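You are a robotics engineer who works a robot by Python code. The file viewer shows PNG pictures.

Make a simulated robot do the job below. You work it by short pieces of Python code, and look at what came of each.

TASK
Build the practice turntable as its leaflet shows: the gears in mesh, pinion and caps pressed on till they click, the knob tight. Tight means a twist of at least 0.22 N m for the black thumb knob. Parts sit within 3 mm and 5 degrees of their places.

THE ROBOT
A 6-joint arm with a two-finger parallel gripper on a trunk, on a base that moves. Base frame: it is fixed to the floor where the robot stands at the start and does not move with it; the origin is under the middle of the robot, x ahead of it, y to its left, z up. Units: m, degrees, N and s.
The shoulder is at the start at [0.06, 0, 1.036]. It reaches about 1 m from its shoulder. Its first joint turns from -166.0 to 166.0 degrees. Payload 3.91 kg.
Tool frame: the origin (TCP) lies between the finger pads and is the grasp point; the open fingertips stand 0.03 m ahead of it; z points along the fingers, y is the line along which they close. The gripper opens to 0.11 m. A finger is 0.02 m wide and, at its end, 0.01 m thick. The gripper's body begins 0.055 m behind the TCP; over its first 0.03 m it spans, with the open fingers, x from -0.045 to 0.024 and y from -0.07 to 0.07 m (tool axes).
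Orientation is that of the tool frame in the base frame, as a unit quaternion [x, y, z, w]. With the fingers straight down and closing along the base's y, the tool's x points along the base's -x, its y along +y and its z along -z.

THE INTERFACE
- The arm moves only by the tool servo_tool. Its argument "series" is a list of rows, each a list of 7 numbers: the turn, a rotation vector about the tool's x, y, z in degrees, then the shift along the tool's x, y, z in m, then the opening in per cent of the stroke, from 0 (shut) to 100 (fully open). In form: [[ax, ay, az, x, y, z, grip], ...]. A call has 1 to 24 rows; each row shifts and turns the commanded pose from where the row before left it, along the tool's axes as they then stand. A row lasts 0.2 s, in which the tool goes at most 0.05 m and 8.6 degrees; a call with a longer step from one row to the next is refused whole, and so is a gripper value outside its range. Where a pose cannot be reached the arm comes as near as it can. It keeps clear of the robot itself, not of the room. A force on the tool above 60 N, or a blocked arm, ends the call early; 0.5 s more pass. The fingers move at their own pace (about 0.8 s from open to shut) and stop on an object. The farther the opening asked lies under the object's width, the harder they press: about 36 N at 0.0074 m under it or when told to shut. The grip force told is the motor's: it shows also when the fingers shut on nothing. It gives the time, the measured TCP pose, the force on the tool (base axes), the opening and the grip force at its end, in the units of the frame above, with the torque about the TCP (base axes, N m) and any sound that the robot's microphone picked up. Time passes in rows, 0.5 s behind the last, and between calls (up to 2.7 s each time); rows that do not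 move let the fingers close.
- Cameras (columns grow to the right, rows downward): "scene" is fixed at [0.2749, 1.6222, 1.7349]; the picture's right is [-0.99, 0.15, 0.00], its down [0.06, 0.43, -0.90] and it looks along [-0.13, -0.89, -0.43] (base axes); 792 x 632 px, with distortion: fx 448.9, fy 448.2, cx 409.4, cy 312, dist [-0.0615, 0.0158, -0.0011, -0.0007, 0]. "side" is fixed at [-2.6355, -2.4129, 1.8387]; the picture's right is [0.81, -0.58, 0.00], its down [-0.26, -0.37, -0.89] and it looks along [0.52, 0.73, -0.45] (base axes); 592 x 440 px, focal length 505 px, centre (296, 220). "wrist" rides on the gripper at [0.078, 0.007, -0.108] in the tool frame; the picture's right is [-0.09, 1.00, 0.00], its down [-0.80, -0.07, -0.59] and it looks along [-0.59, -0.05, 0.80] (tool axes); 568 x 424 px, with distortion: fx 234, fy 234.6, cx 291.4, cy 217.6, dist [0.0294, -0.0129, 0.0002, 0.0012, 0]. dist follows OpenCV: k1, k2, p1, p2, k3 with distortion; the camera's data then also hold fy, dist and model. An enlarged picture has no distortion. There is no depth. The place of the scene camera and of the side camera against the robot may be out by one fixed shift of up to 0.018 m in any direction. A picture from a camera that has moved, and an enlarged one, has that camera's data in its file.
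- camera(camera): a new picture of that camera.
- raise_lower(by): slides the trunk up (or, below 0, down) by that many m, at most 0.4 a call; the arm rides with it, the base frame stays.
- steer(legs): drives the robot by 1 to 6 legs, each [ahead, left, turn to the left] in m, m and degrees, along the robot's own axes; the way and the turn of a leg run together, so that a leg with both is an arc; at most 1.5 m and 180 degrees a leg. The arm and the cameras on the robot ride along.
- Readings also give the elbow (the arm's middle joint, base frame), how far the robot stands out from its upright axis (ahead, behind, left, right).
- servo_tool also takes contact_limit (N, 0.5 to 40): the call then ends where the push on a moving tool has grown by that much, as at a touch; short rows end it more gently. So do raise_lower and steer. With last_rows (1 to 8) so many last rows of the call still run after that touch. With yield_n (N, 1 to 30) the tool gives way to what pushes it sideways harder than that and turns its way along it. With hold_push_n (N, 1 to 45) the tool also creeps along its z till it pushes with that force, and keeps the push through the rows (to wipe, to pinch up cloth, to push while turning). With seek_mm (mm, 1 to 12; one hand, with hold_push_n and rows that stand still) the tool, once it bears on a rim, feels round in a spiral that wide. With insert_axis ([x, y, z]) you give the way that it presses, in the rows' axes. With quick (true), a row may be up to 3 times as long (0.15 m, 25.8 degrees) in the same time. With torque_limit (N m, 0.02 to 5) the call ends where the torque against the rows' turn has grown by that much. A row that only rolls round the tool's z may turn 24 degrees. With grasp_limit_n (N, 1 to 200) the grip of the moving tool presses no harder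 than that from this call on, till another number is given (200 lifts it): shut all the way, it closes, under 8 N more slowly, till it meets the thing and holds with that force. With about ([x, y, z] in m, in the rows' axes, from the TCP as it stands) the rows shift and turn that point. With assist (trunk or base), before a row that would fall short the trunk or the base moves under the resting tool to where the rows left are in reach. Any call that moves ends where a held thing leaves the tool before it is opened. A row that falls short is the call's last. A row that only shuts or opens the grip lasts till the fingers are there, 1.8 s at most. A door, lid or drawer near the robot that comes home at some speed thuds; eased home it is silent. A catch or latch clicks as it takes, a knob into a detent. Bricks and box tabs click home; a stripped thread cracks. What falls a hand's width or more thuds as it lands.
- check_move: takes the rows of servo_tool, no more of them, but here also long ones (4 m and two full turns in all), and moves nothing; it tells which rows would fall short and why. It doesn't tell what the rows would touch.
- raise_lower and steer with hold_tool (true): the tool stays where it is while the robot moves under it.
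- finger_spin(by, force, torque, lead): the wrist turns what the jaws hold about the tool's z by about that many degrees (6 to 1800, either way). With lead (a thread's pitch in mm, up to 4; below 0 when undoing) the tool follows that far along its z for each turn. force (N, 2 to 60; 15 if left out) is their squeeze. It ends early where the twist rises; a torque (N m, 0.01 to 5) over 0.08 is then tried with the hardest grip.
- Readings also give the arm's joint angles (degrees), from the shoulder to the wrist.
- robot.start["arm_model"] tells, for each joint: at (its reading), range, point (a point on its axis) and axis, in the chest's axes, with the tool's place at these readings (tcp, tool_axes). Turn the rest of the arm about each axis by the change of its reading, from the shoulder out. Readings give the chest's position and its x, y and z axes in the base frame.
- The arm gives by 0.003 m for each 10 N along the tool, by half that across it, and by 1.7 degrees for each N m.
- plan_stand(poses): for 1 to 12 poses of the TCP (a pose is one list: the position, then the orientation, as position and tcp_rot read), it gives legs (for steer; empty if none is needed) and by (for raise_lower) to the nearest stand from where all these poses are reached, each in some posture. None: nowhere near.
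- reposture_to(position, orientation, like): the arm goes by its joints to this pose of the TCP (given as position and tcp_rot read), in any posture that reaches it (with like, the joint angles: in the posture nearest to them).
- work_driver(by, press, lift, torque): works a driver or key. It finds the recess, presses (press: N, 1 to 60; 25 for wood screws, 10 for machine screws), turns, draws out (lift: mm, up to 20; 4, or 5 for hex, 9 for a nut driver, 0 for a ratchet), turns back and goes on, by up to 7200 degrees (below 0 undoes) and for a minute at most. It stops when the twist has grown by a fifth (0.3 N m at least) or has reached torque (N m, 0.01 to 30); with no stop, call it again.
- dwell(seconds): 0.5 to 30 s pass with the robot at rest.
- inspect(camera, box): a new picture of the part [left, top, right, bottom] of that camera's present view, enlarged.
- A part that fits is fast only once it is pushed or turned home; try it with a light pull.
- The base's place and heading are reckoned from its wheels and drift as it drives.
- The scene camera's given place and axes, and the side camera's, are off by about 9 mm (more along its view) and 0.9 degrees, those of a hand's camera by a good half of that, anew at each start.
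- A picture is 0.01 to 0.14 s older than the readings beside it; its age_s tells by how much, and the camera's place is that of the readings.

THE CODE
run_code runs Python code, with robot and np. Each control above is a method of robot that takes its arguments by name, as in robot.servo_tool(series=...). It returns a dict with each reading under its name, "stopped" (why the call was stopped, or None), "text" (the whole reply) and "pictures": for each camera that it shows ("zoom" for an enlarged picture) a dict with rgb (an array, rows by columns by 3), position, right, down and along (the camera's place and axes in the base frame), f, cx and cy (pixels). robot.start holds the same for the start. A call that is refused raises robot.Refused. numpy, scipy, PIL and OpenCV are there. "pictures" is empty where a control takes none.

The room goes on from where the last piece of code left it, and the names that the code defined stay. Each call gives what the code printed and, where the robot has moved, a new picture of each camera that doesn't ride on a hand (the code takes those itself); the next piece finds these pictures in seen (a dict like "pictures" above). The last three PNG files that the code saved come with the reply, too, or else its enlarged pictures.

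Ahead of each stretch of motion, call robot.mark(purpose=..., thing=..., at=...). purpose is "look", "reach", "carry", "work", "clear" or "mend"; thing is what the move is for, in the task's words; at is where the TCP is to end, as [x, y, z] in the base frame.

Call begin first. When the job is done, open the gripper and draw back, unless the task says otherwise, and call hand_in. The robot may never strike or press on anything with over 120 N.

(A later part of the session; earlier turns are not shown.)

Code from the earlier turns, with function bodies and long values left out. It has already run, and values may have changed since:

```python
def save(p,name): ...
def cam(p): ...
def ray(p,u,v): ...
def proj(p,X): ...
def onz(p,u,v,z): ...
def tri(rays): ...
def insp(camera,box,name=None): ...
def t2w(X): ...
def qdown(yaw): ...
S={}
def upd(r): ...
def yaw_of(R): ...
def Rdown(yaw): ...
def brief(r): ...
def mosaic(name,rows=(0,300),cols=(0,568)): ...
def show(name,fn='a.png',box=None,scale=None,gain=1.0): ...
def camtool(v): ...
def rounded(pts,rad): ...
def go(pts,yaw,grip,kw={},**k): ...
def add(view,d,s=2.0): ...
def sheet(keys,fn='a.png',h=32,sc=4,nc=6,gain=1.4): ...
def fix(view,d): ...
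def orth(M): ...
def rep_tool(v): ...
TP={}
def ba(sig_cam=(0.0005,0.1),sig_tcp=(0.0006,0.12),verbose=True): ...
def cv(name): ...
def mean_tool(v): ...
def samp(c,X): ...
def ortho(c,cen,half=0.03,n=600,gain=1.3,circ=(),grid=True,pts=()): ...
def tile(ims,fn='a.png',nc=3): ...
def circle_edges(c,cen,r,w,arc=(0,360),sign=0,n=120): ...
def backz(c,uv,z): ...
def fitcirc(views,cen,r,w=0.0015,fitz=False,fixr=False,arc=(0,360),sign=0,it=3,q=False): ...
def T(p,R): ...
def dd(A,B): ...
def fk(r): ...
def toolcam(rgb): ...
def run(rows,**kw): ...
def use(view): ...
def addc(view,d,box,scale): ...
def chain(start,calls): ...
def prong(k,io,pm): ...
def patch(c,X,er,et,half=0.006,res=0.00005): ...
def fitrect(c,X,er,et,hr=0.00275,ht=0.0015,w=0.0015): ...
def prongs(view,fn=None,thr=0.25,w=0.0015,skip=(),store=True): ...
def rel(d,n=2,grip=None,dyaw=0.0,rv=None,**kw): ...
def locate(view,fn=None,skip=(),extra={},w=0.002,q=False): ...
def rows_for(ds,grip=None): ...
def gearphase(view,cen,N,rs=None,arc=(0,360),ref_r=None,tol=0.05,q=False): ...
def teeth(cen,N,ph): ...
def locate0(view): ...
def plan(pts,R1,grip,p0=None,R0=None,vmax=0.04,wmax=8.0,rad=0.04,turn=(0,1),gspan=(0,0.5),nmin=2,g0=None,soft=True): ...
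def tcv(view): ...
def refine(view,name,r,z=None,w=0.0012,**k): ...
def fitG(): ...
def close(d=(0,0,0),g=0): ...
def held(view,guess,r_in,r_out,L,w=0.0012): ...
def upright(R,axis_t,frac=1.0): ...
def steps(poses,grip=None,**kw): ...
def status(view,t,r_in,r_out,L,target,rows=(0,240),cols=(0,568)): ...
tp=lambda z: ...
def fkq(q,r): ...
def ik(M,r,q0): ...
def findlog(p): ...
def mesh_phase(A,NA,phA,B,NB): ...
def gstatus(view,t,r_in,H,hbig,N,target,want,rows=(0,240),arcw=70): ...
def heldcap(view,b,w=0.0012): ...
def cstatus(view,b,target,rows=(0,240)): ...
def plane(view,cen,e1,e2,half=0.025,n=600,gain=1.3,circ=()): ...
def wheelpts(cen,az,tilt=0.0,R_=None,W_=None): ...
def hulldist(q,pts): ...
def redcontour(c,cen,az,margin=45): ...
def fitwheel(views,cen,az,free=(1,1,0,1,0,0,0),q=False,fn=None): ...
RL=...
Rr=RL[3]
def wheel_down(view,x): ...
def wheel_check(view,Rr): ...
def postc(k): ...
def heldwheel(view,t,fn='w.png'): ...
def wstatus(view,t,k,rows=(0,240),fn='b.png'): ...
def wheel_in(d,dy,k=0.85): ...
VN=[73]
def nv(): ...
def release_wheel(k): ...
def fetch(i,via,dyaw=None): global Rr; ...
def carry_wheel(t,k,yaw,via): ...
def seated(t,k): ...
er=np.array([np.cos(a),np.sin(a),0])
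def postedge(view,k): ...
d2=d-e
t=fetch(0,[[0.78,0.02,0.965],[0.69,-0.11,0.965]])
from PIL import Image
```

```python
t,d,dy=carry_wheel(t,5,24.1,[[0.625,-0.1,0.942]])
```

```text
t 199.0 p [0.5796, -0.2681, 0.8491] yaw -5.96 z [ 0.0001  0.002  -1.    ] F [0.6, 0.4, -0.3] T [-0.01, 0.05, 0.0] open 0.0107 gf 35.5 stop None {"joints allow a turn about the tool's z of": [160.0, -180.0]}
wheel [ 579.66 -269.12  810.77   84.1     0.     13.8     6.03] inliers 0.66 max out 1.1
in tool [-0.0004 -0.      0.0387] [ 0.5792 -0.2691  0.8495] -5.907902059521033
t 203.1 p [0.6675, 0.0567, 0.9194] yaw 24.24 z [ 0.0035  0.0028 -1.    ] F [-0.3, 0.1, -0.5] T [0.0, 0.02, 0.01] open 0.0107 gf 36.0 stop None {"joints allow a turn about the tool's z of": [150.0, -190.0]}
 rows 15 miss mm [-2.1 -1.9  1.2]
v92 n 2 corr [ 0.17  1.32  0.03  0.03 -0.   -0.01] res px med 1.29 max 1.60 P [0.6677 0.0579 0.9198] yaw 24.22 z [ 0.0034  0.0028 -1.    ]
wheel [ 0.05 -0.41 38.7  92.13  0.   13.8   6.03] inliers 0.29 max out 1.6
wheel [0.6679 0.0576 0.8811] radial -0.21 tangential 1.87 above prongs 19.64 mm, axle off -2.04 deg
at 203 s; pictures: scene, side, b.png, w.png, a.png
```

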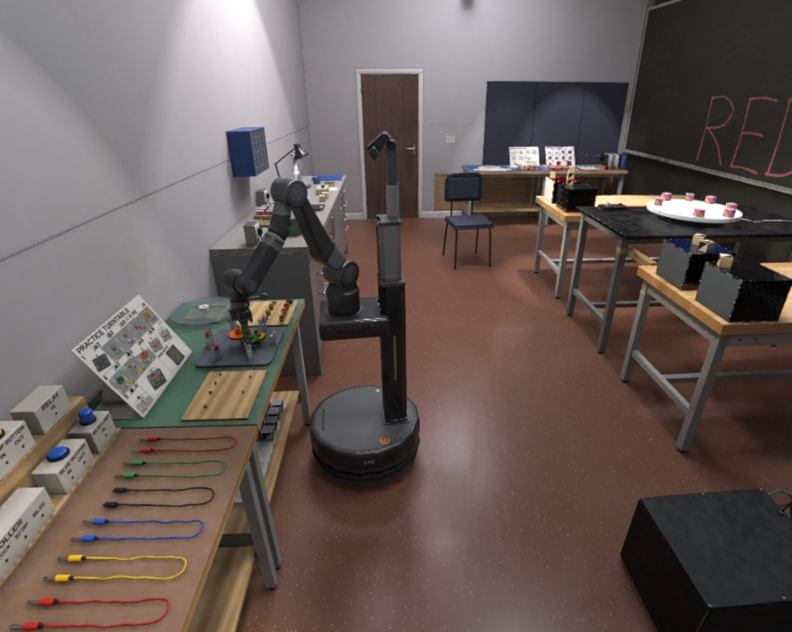

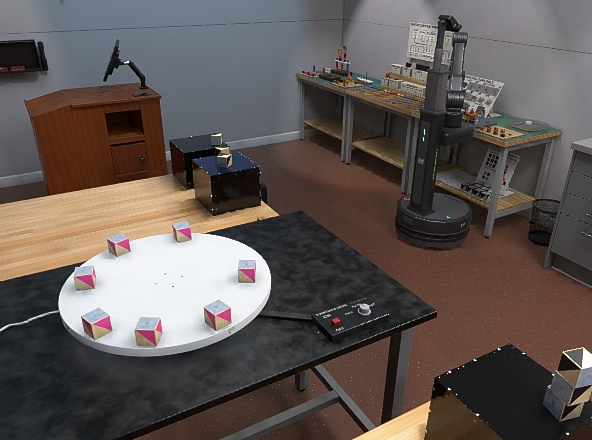

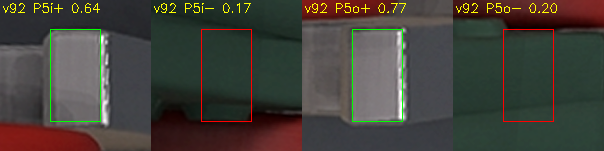

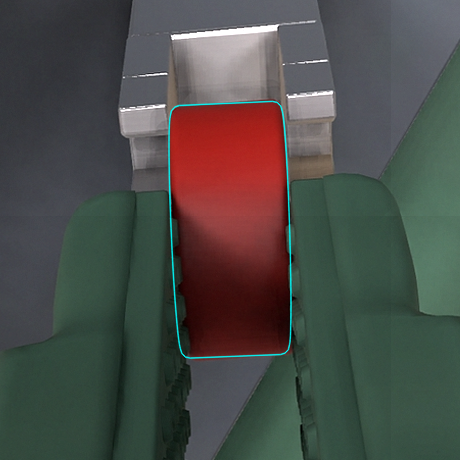

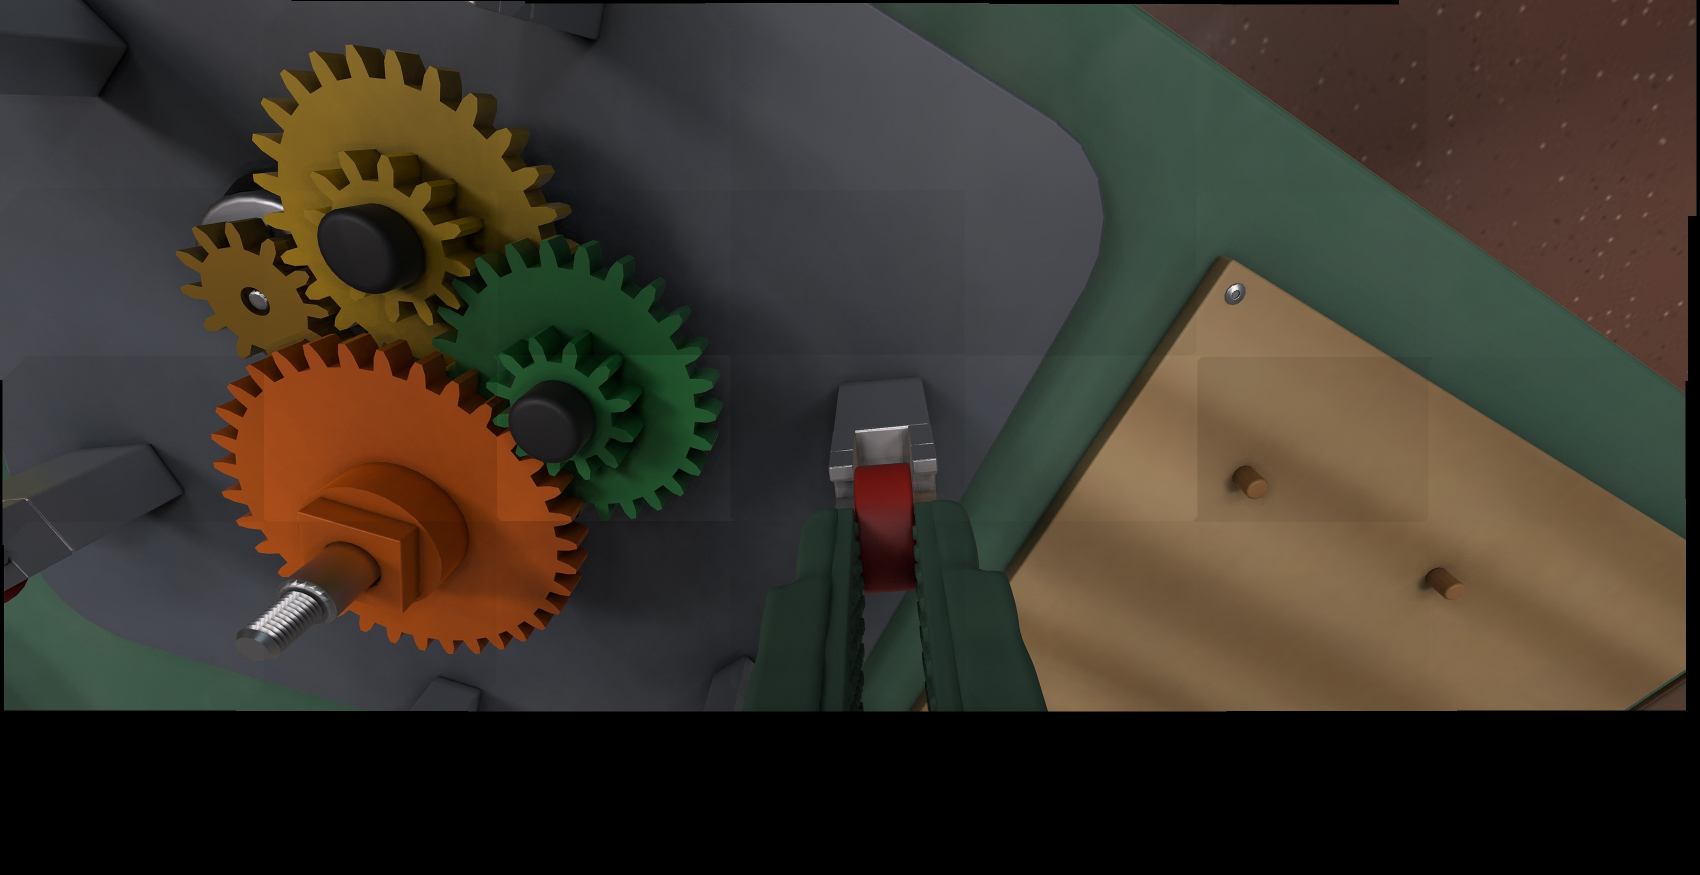

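```python
e=postedge('v92',5); print(e)
d2=d-e*0.5; print(d2)
r=wheel_in(d2,0); dd=seated(t,5)
```

```text
post edges mm [-12.9   13.05]
[-0.      0.0001  0.    ]
[-0.0016 -0.001   0.0196]
t 205.6 p [0.669, 0.0585, 0.8938] yaw 24.24 z [ 0.0015  0.0024 -1.    ] F [-2.1, 0.0, -0.5] T [-0.02, 0.07, 0.0] open 0.0107 gf 35.6 stop stopped in row 9: the force on the tool changed by as much as was asked; the commanded pose now lies on the row's line, as far along as the tool got {"joints allow a turn about the tool's z of": [150.0, -190.0], 'stopped in row 9': "the force on the tool changed by as much as was asked; the commanded pose now lies on the row's line, as far along as the tool got"}
wheel vs post mm [ 0.47  0.03 -6.53]
at 206 s; pictures: scene, side, a.png
```

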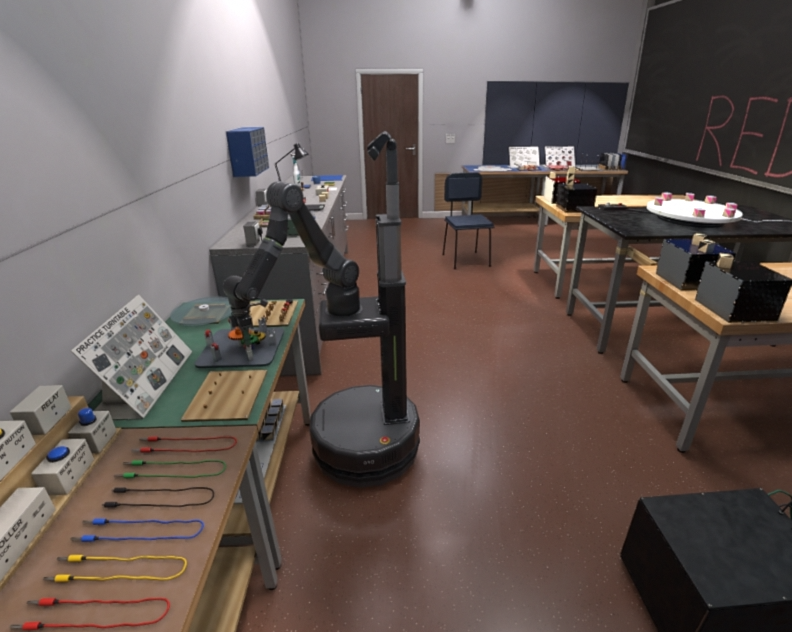

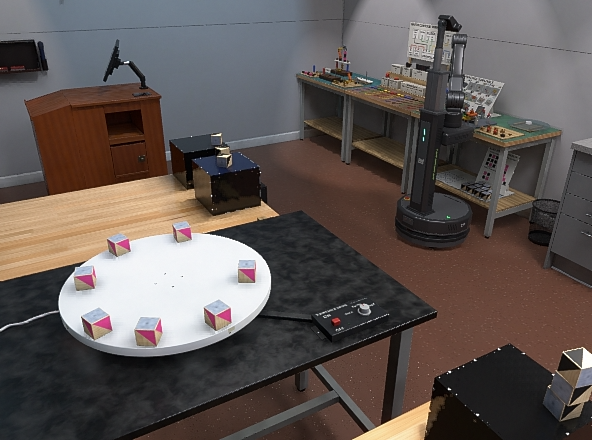

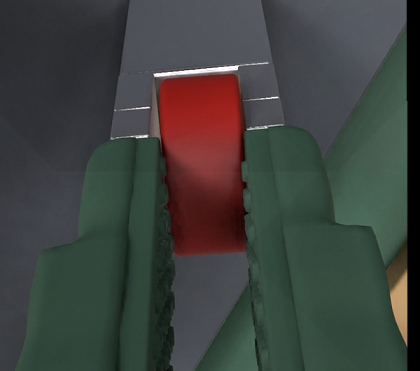

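```python
v=release_wheel(5)
x=fitwheel([v],postc(5)-[0,0,0.007],114.1,free=(1,1,0,0,0,0,0),fn='w.png'); print(x[:3]/1000-postc(5))
```

```text
t 206.5 p [0.6708, 0.0609, 0.8925] yaw 24.24 z [ 0.  0. -1.] F [0.3, -0.1, -0.1] T [-0.04, 0.04, 0.01] open 0.0267 gf 0.0 stop None {'mean force': [-0.69, -0.65, 0.54], "joints allow a turn about the tool's z of": [150.0, -190.0]}
wheel [669.26  59.4  854.44 114.1    0.    13.8    6.03] inliers 0.59 max out 0.5
[-0.0003  0.0008 -0.007 ]
at 207 s; pictures: scene, side, b.png, w.png
```

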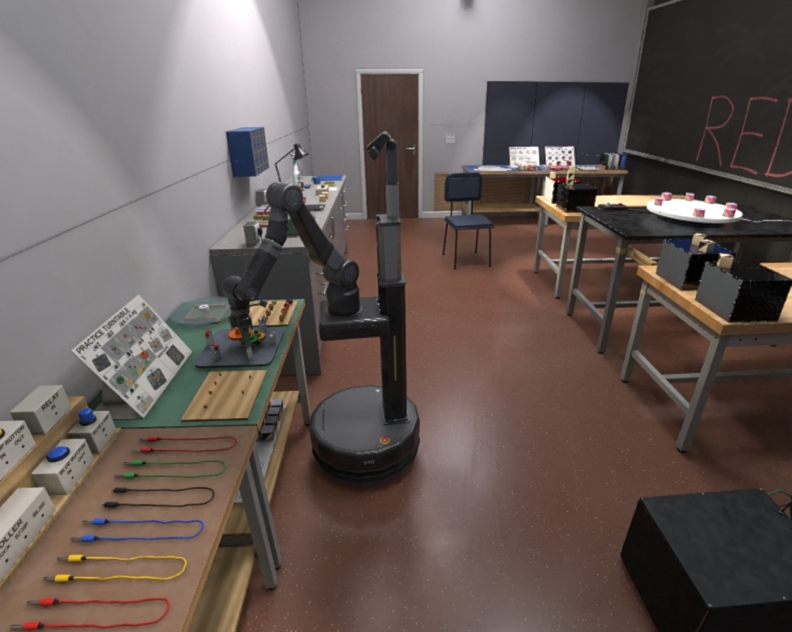

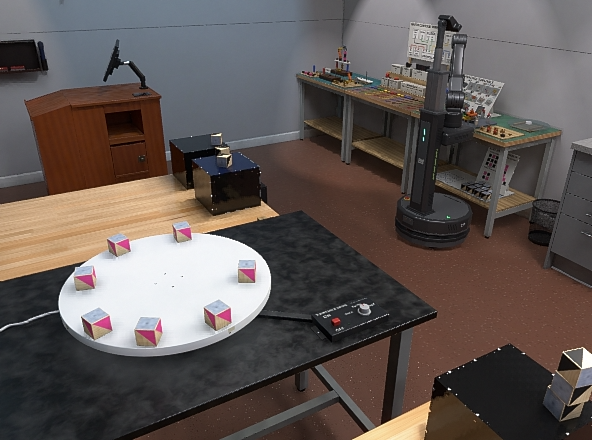

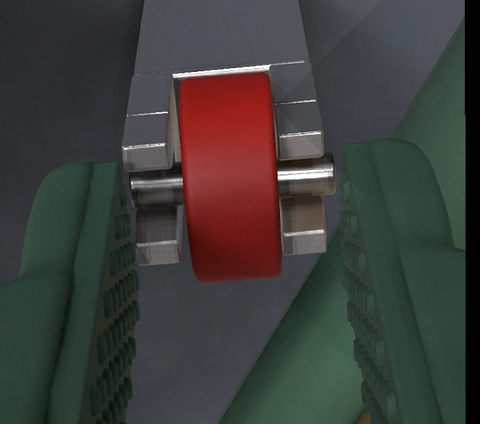

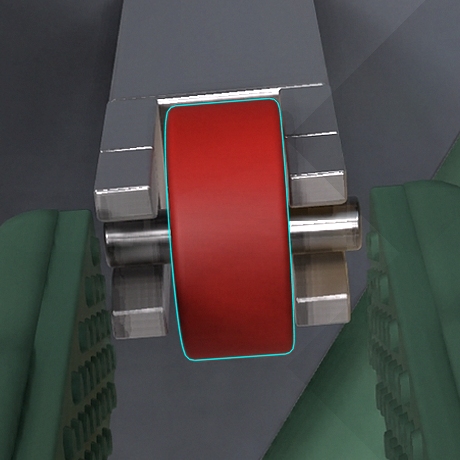

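```python
t=fetch(1,[[0.625,-0.1,0.93],[RL[1][0],RL[1][1],0.925]])
```

```text
t 210.7 p [0.5728, -0.3309, 0.8662] yaw -5.96 z [ 0.0041  0.0018 -1.    ] F [-0.1, 0.0, -1.2] T [-0.03, -0.05, 0.04] open 0.0229 gf 0.0 stop None {"joints allow a turn about the tool's z of": [180.0, -160.0]}
 rows 16 miss mm [-0.3 -1.4  0.2]
wheel [ 573.44 -329.32  810.77   84.1     0.     13.8     6.03] inliers 0.54 max out 7.5
d [ 0.0005  0.0013 -0.0162]
t 211.9 p [0.5744, -0.3285, 0.8491] yaw -5.96 z [ 0.0041  0.0018 -1.    ] F [-0.4, -0.3, -1.1] T [0.01, 0.0, 0.0] open 0.0229 gf 0.0 stop None {"joints allow a turn about the tool's z of": [180.0, -160.0]}
wheel [ 573.51 -329.78  810.77   84.1     0.     13.8     6.03] inliers 0.45 max out 7.2
in tool [ 0.0008 -0.001   0.0392] [ 0.5742 -0.3289  0.8499] -5.899417427490386
at 212 s; pictures: scene, side, w.png
```

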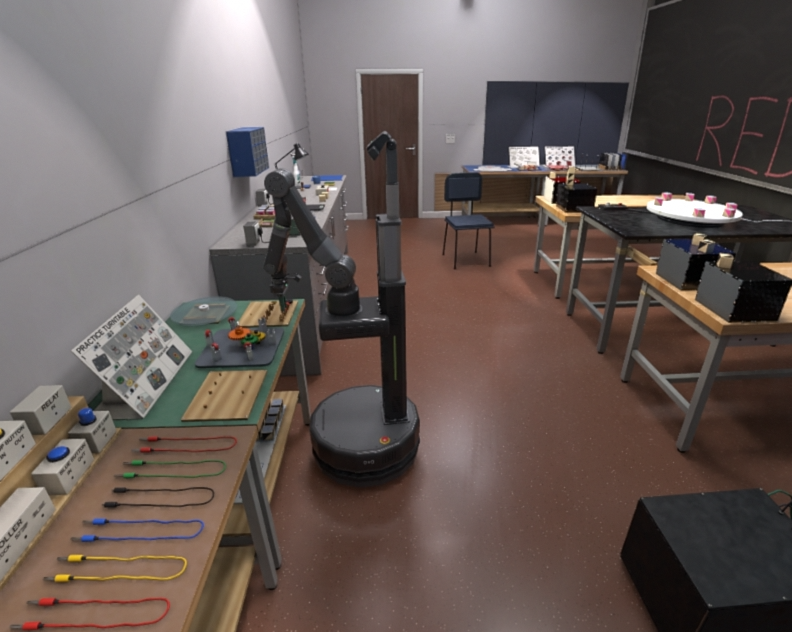

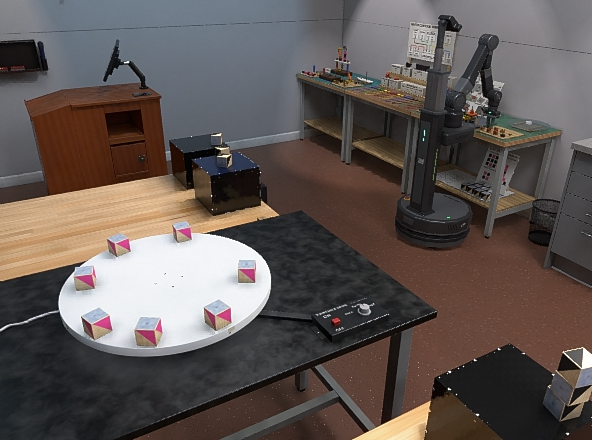

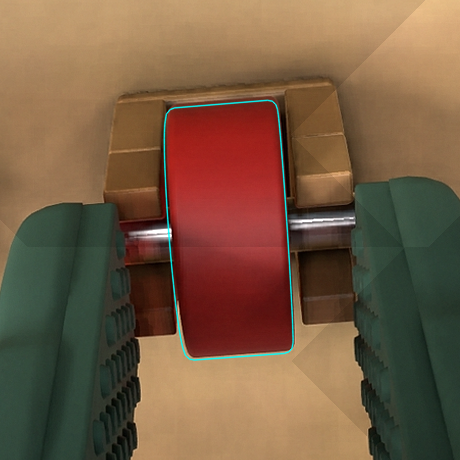

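```python
t,d,dy=carry_wheel(t,0,84.1,[[0.583,-0.2,0.942]])
e=postedge('v%d'%VN[0],0); print(e)
```

```text
t 212.6 p [0.5729, -0.329, 0.8477] yaw -5.96 z [ 0.0042  0.0038 -1.    ] F [0.8, -0.2, 0.0] T [-0.01, -0.03, 0.01] open 0.0109 gf 35.8 stop None {"joints allow a turn about the tool's z of": [180.0, -160.0]}
wheel [ 572.8  -329.54  810.77   84.1     0.     13.8     6.03] inliers 0.53 max out 6.3
in tool [ 0.0003 -0.0001  0.0377] [ 0.5729 -0.3296  0.8484] -5.929971248771835
t 217.0 p [0.5959, -0.0467, 0.9181] yaw 84.41 z [-0.0004 -0.0085 -1.    ] F [-0.1, -0.5, -0.2] T [0.02, 0.01, 0.01] open 0.0109 gf 35.6 stop None {"joints allow a turn about the tool's z of": [210.0, -120.0]}
 rows 17 miss mm [ 1.5 -1.4  0.9]
v98 n 2 corr [-0.5   0.46  0.1   0.01  0.01  0.01] res px med 0.65 max 1.22 P [ 0.5949 -0.0464  0.9176] yaw 84.31 z [-0.0007 -0.0068 -1.    ]
wheel [ 0.66  0.03 37.67 90.51  0.   13.8   6.03] inliers 0.55 max out 0.8
wheel [ 0.5948 -0.0473  0.8799] radial -0.58 tangential 1.95 above prongs 18.47 mm, axle off -0.33 deg
post edges mm [-13.08  12.68]
[ 0.0002 -0.     -0.    ]
at 217 s; pictures: scene, side, b.png, w.png, a.png
```

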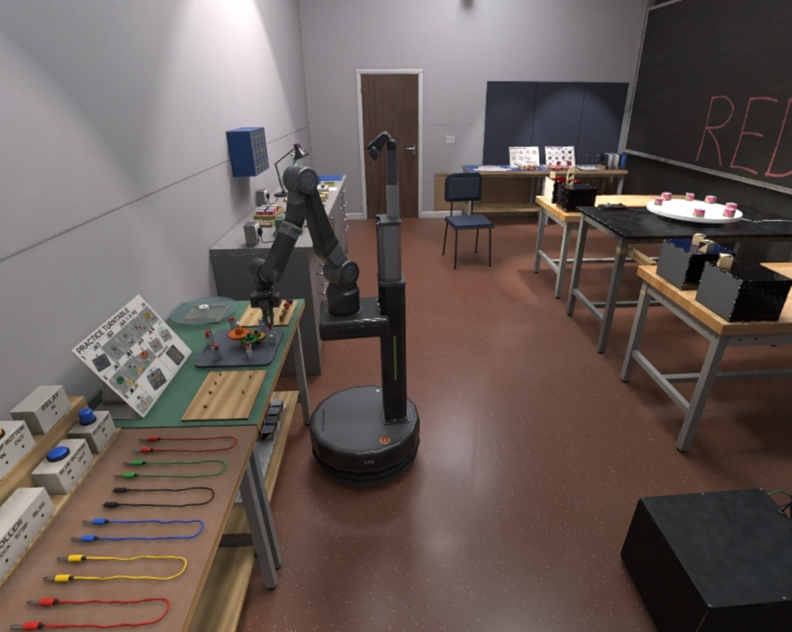

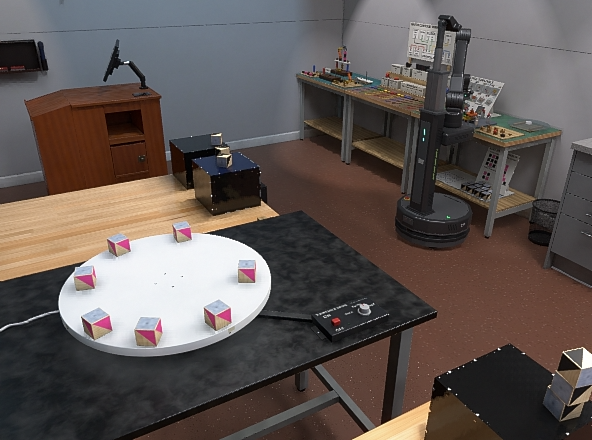

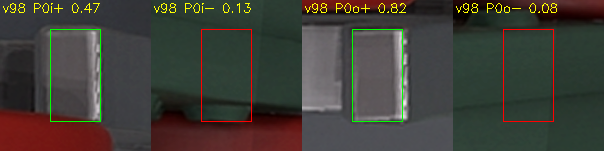

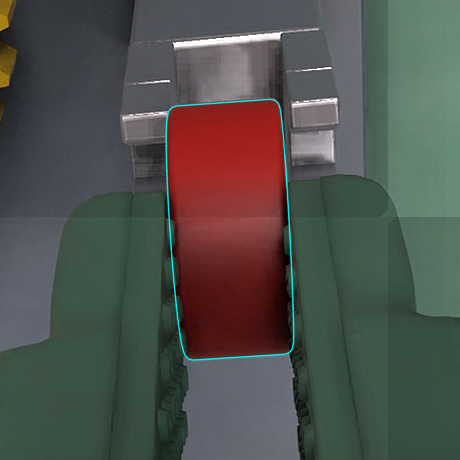

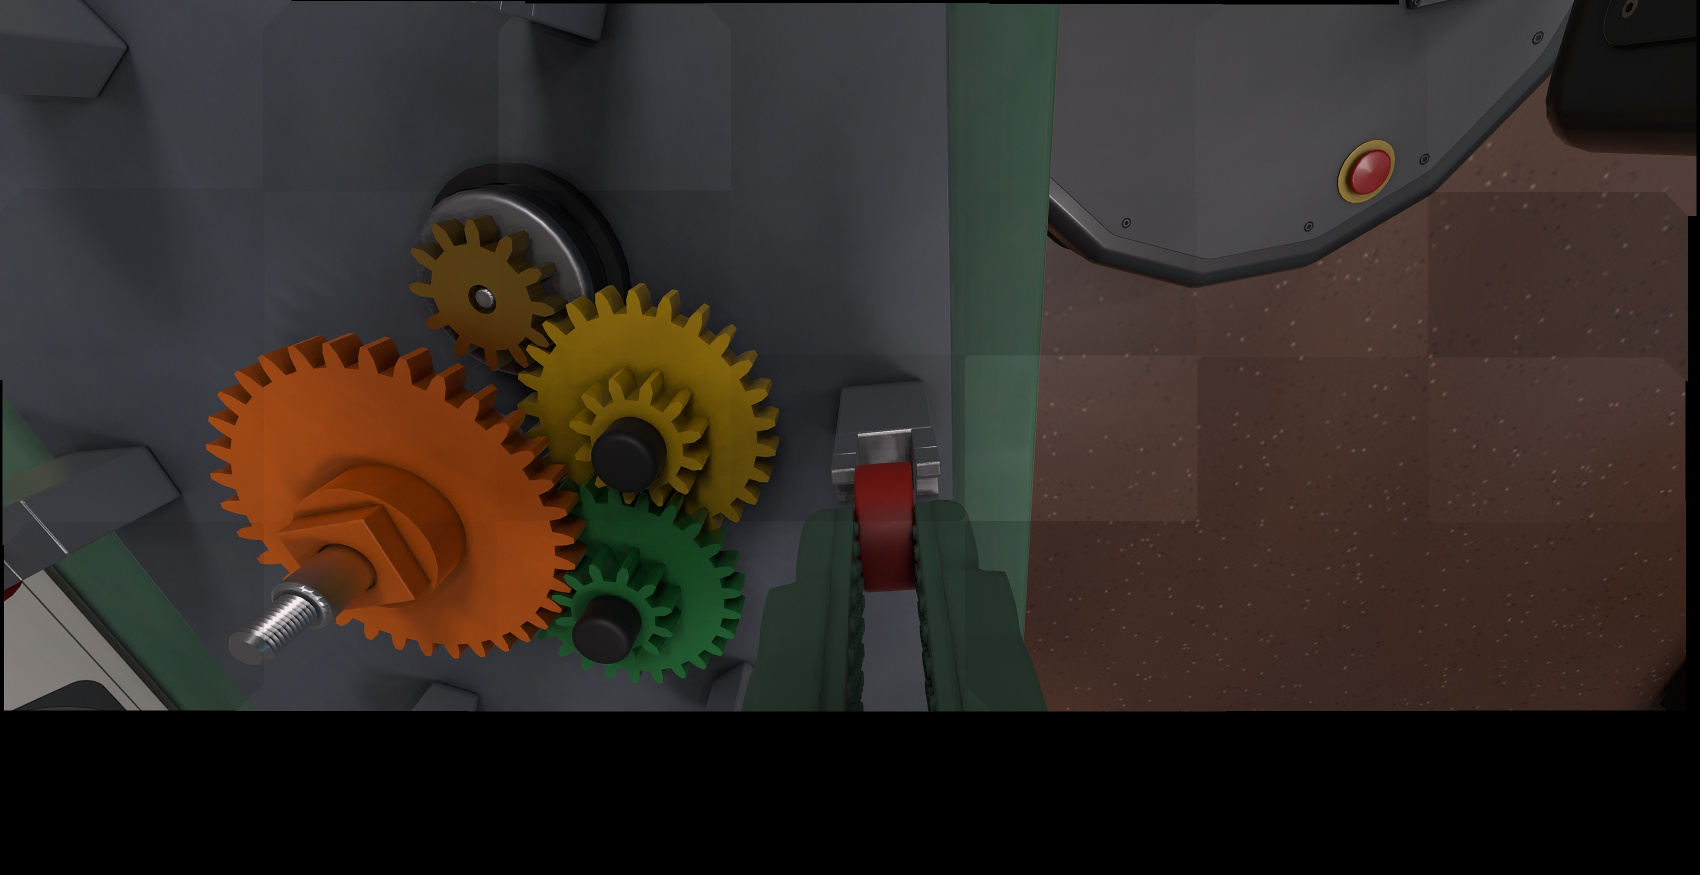

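```python
d2=d-e*0.5; print(d2)
r=wheel_in(d2,0); dd=seated(t,0)
```

```text
[ 0.0003 -0.002   0.0185]
t 218.4 p [0.5937, -0.0437, 0.9118] yaw 84.32 z [ 0.0024 -0.0086 -1.    ] F [-0.3, 0.1, 1.3] T [-0.01, -0.03, 0.01] open 0.0109 gf 36.0 stop stopped in row 5: the force on the tool changed by as much as was asked; the commanded pose now lies on the row's line, as far along as the tool got {"joints allow a turn about the tool's z of": [210.0, -120.0], 'stopped in row 5': "the force on the tool changed by as much as was asked; the commanded pose now lies on the row's line, as far along as the tool got"}
wheel vs post mm [-1.54  0.36 13.82]
at 218 s; pictures: scene, side, a.png
```

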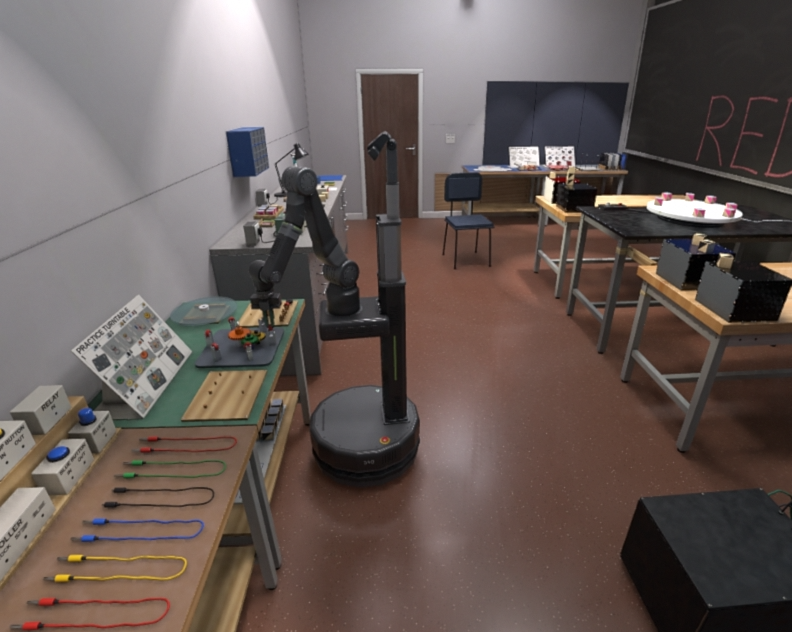

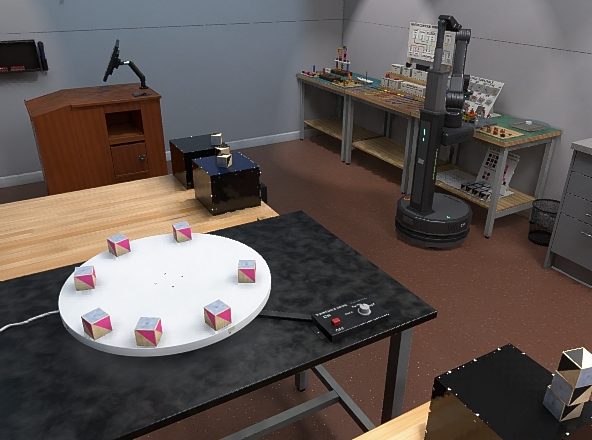

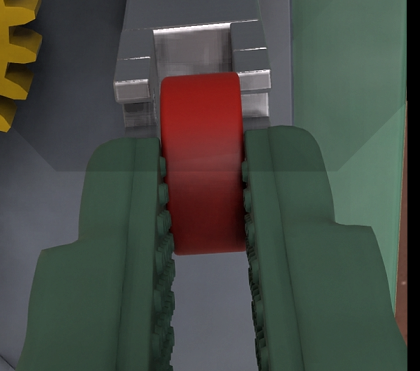

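```python
v='v%d'%VN[0]
t2,az=heldwheel(v,t); e=postedge(v,0); P,R=TP[v]; d=P+R@t2-postc(0); d2=d-e; print(t2,d,e,d2)
```

```text
wheel [ 0.68 -0.07 37.67 90.33  0.   13.8   6.03] inliers 0.48 max out 0.8
post edges mm [-12.75  12.95]
[ 0.0007 -0.0001  0.0377] [-0.0014  0.0003  0.0138] [-0.0001  0.      0.    ] [-0.0013  0.0003  0.0138]
at 218 s; pictures: w.png
```

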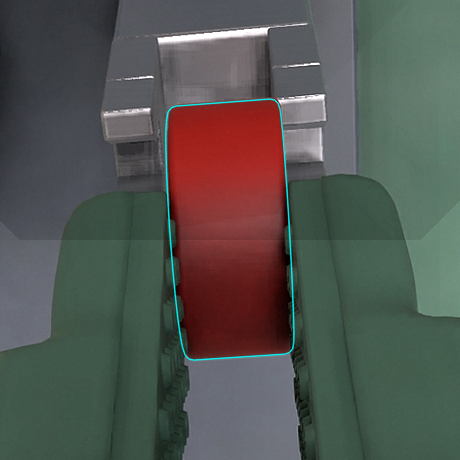

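```python
robot.mark(purpose='carry',thing='roller',at=[postc(0)[0],postc(0)[1],0.892])
r=wheel_in(d2,0,k=1.0); dd=seated(t2,0)
```

```text
t 220.8 p [0.5961, -0.0449, 0.8935] yaw 84.41 z [-0.0016 -0.0042 -1.    ] F [-1.9, 0.5, 1.4] T [0.04, 0.05, 0.0] open 0.0109 gf 36.2 stop stopped in row 8: the force on the tool changed by as much as was asked; the commanded pose now lies on the row's line, as far along as the tool got {"joints allow a turn about the tool's z of": [210.0, -120.0], 'stopped in row 8': "the force on the tool changed by as much as was asked; the commanded pose now lies on the row's line, as far along as the tool got"}
wheel vs post mm [ 1.6  -0.77 -6.  ]
at 221 s; pictures: scene, side, a.png
```

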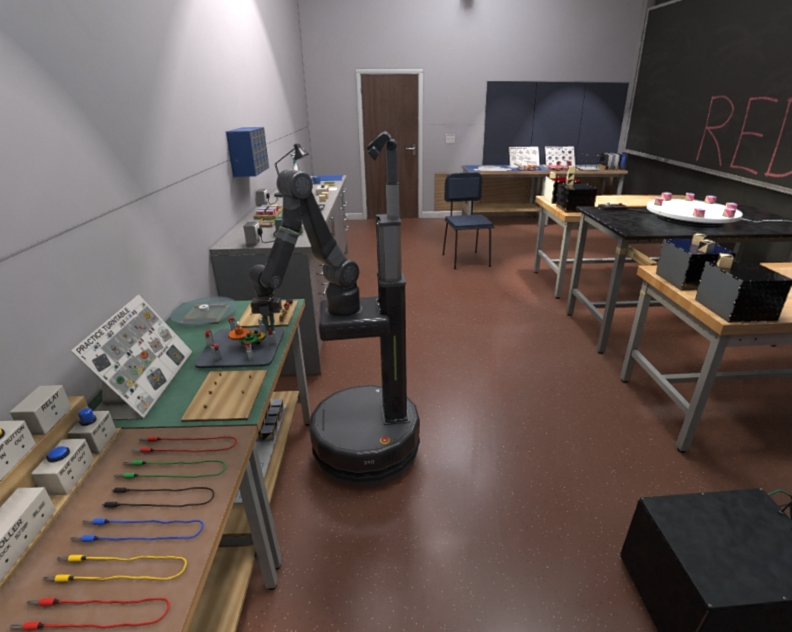

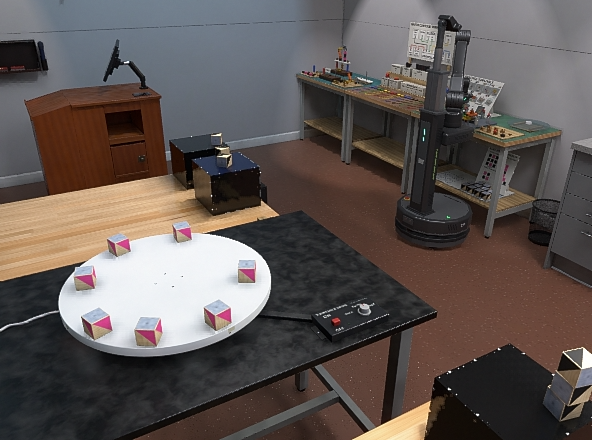

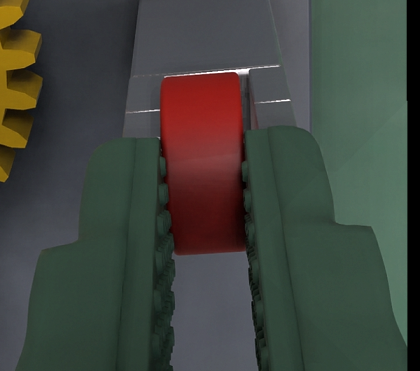

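```python
v=release_wheel(0)
x=fitwheel([v],postc(0)-[0,0,0.007],174.1,free=(1,1,0,0,0,0,0),fn='w.png'); print(x[:3]/1000-postc(0))
```

```text
t 221.6 p [0.5964, -0.0435, 0.8904] yaw 84.41 z [-0.0016 -0.0042 -1.    ] F [-0.3, 1.2, 0.9] T [0.03, 0.03, -0.01] open 0.0265 gf 0.2 stop None {'mean force': [-0.53, 0.91, 1.47], "joints allow a turn about the tool's z of": [210.0, -120.0]}
wheel [595.23 -45.28 854.45 174.1    0.    13.8    6.03] inliers 0.60 max out 0.4
[ 0.0008 -0.     -0.007 ]
at 222 s; pictures: scene, side, b.png, w.png
```

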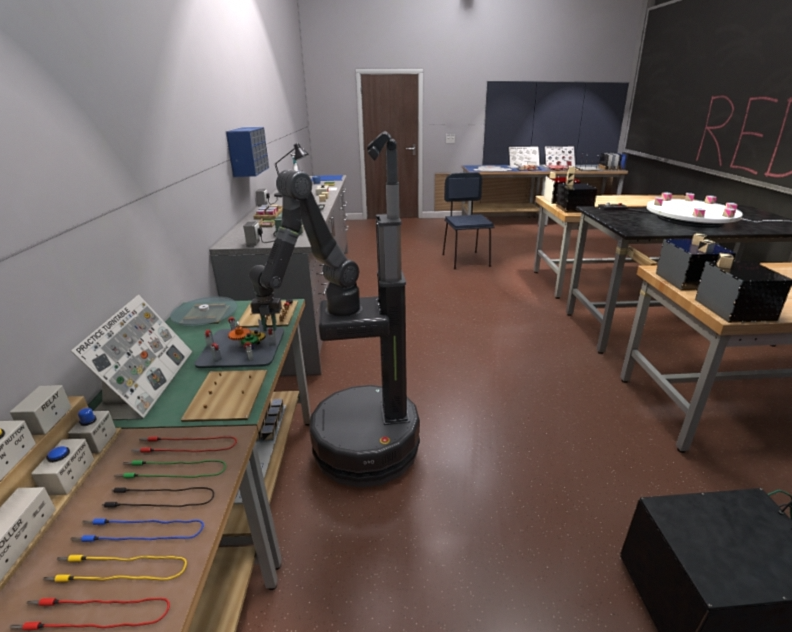

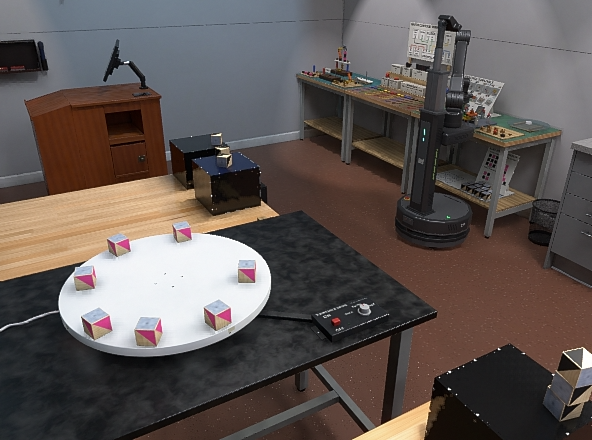

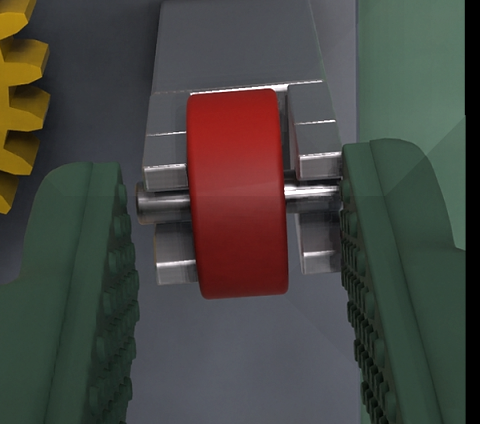

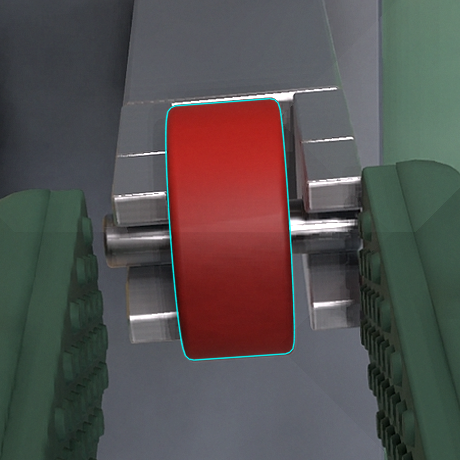

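```python
t=fetch(2,[[0.583,-0.2,0.93],[RL[2][0],RL[2][1],0.925]])
vK=nv(); mosaic(vK,rows=(0,424)); locate0(vK); show(vK,'a.png'); print(vK)
```

```text
t 226.4 p [0.5647, -0.3874, 0.8657] yaw -6.07 z [ 0.0022  0.0039 -1.    ] F [-0.1, -0.5, -0.6] T [-0.02, -0.01, 0.01] open 0.0227 gf 0.0 stop None {"joints allow a turn about the tool's z of": [190.0, -150.0]}
 rows 18 miss mm [-2.2  1.8 -0.3]
wheel [ 566.48 -388.92  810.77   84.1     0.     13.8     6.03] inliers 0.52 max out 7.3
d [ 0.0019 -0.0014 -0.0172]
t 227.5 p [0.566, -0.389, 0.8479] yaw -6.07 z [ 0.0022  0.0039 -1.    ] F [-0.3, -0.2, -0.6] T [0.0, 0.01, 0.02] open 0.0227 gf 0.1 stop None {"joints allow a turn about the tool's z of": [190.0, -150.0]}
wheel [ 566.78 -389.53  810.77   84.1     0.     13.8     6.03] inliers 0.46 max out 7.9
in tool [-0.001 -0.     0.038] [ 0.5658 -0.3896  0.8488] -6.110115567035102
v104
at 228 s; pictures: scene, side, w.png, a.png
```

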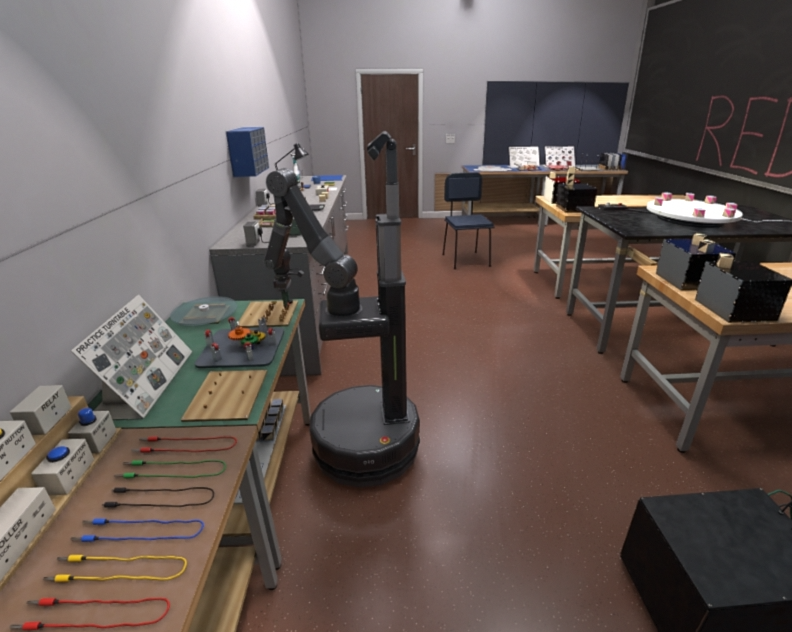

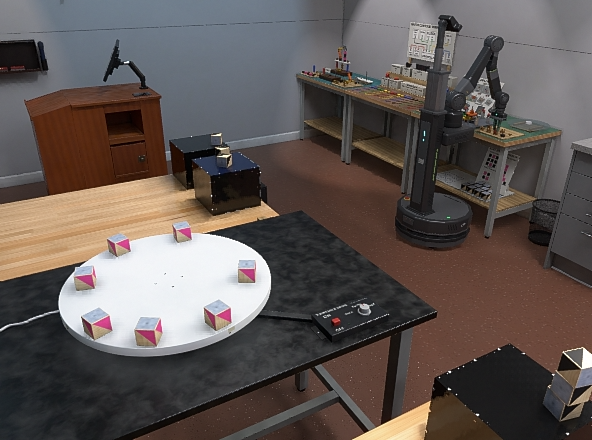

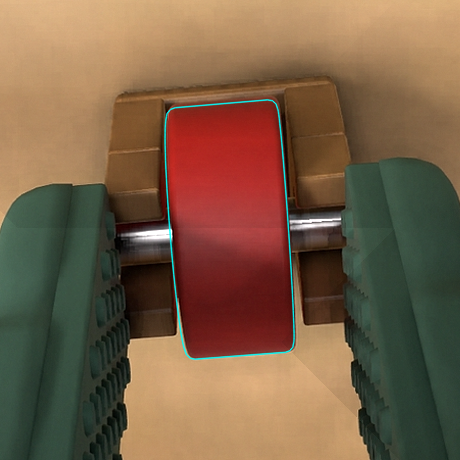

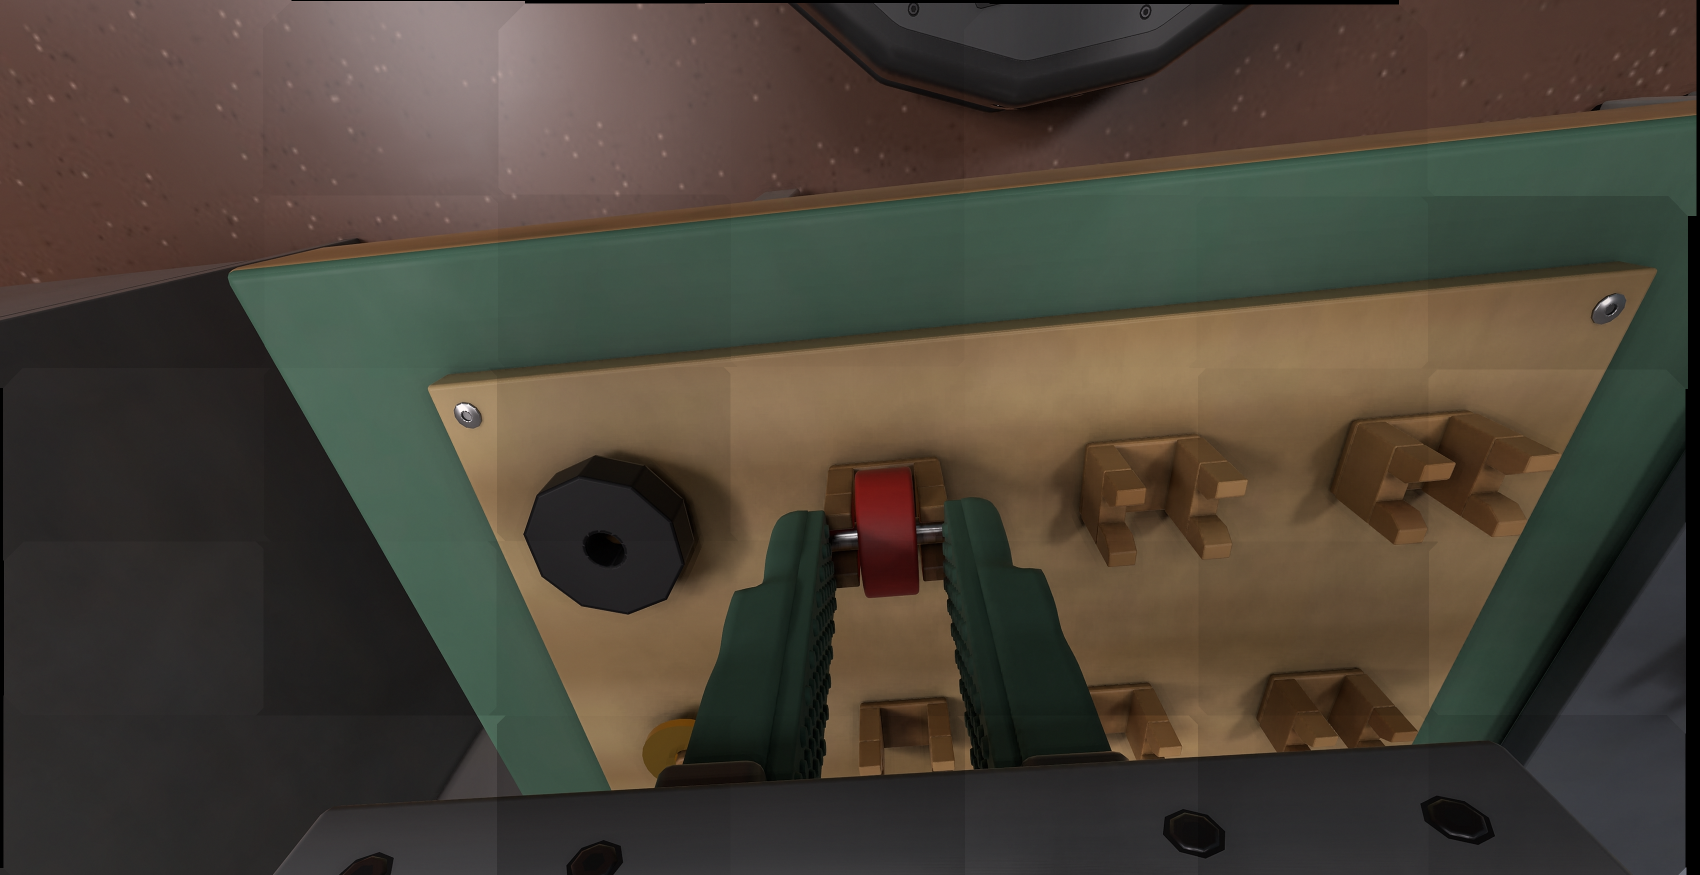

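```python
t,d,dy=carry_wheel(t,1,-35.9,[[0.607,-0.275,0.935]])
e=postedge('v%d'%VN[0],1); print(e)
```

```text
t 228.4 p [0.5664, -0.3894, 0.8476] yaw -6.07 z [ 0.0022  0.0039 -1.    ] F [-0.3, -0.7, 0.5] T [0.0, 0.0, 0.01] open 0.0108 gf 35.5 stop None {"joints allow a turn about the tool's z of": [190.0, -150.0]}
wheel [ 566.8  -390.04  810.77   84.1     0.     13.8     6.03] inliers 0.64 max out 2.9
in tool [-0.0006 -0.0001  0.0377] [ 0.5662 -0.39    0.8485] -6.109606573451248
t 231.8 p [0.6496, -0.1589, 0.9165] yaw -36.00 z [-0.0006 -0.0019 -1.    ] F [0.1, 0.4, -1.0] T [0.0, -0.01, 0.0] open 0.0108 gf 36.7 stop None {"joints allow a turn about the tool's z of": [120.0, -220.0]}
 rows 12 miss mm [ 2.8  3.2 -0.7]
v106 n 1 corr [ 0.16 -0.55  0.18 -0.02 -0.    0.  ] res px med 0.33 max 0.45 P [ 0.6491 -0.1606  0.9169] yaw -35.91 z [ 0.0001 -0.0019 -1.    ]
wheel [-0.45  0.3  37.75 88.61  0.   13.8   6.03] inliers 0.28 max out 1.9
wheel [ 0.6497 -0.1607  0.8792] radial -2.84 tangential 1.47 above prongs 17.75 mm, axle off 1.34 deg
post edges mm [-13.08  12.7 ]
[ 0.0001  0.0002 -0.    ]
at 232 s; pictures: scene, side, b.png, w.png, a.png
```

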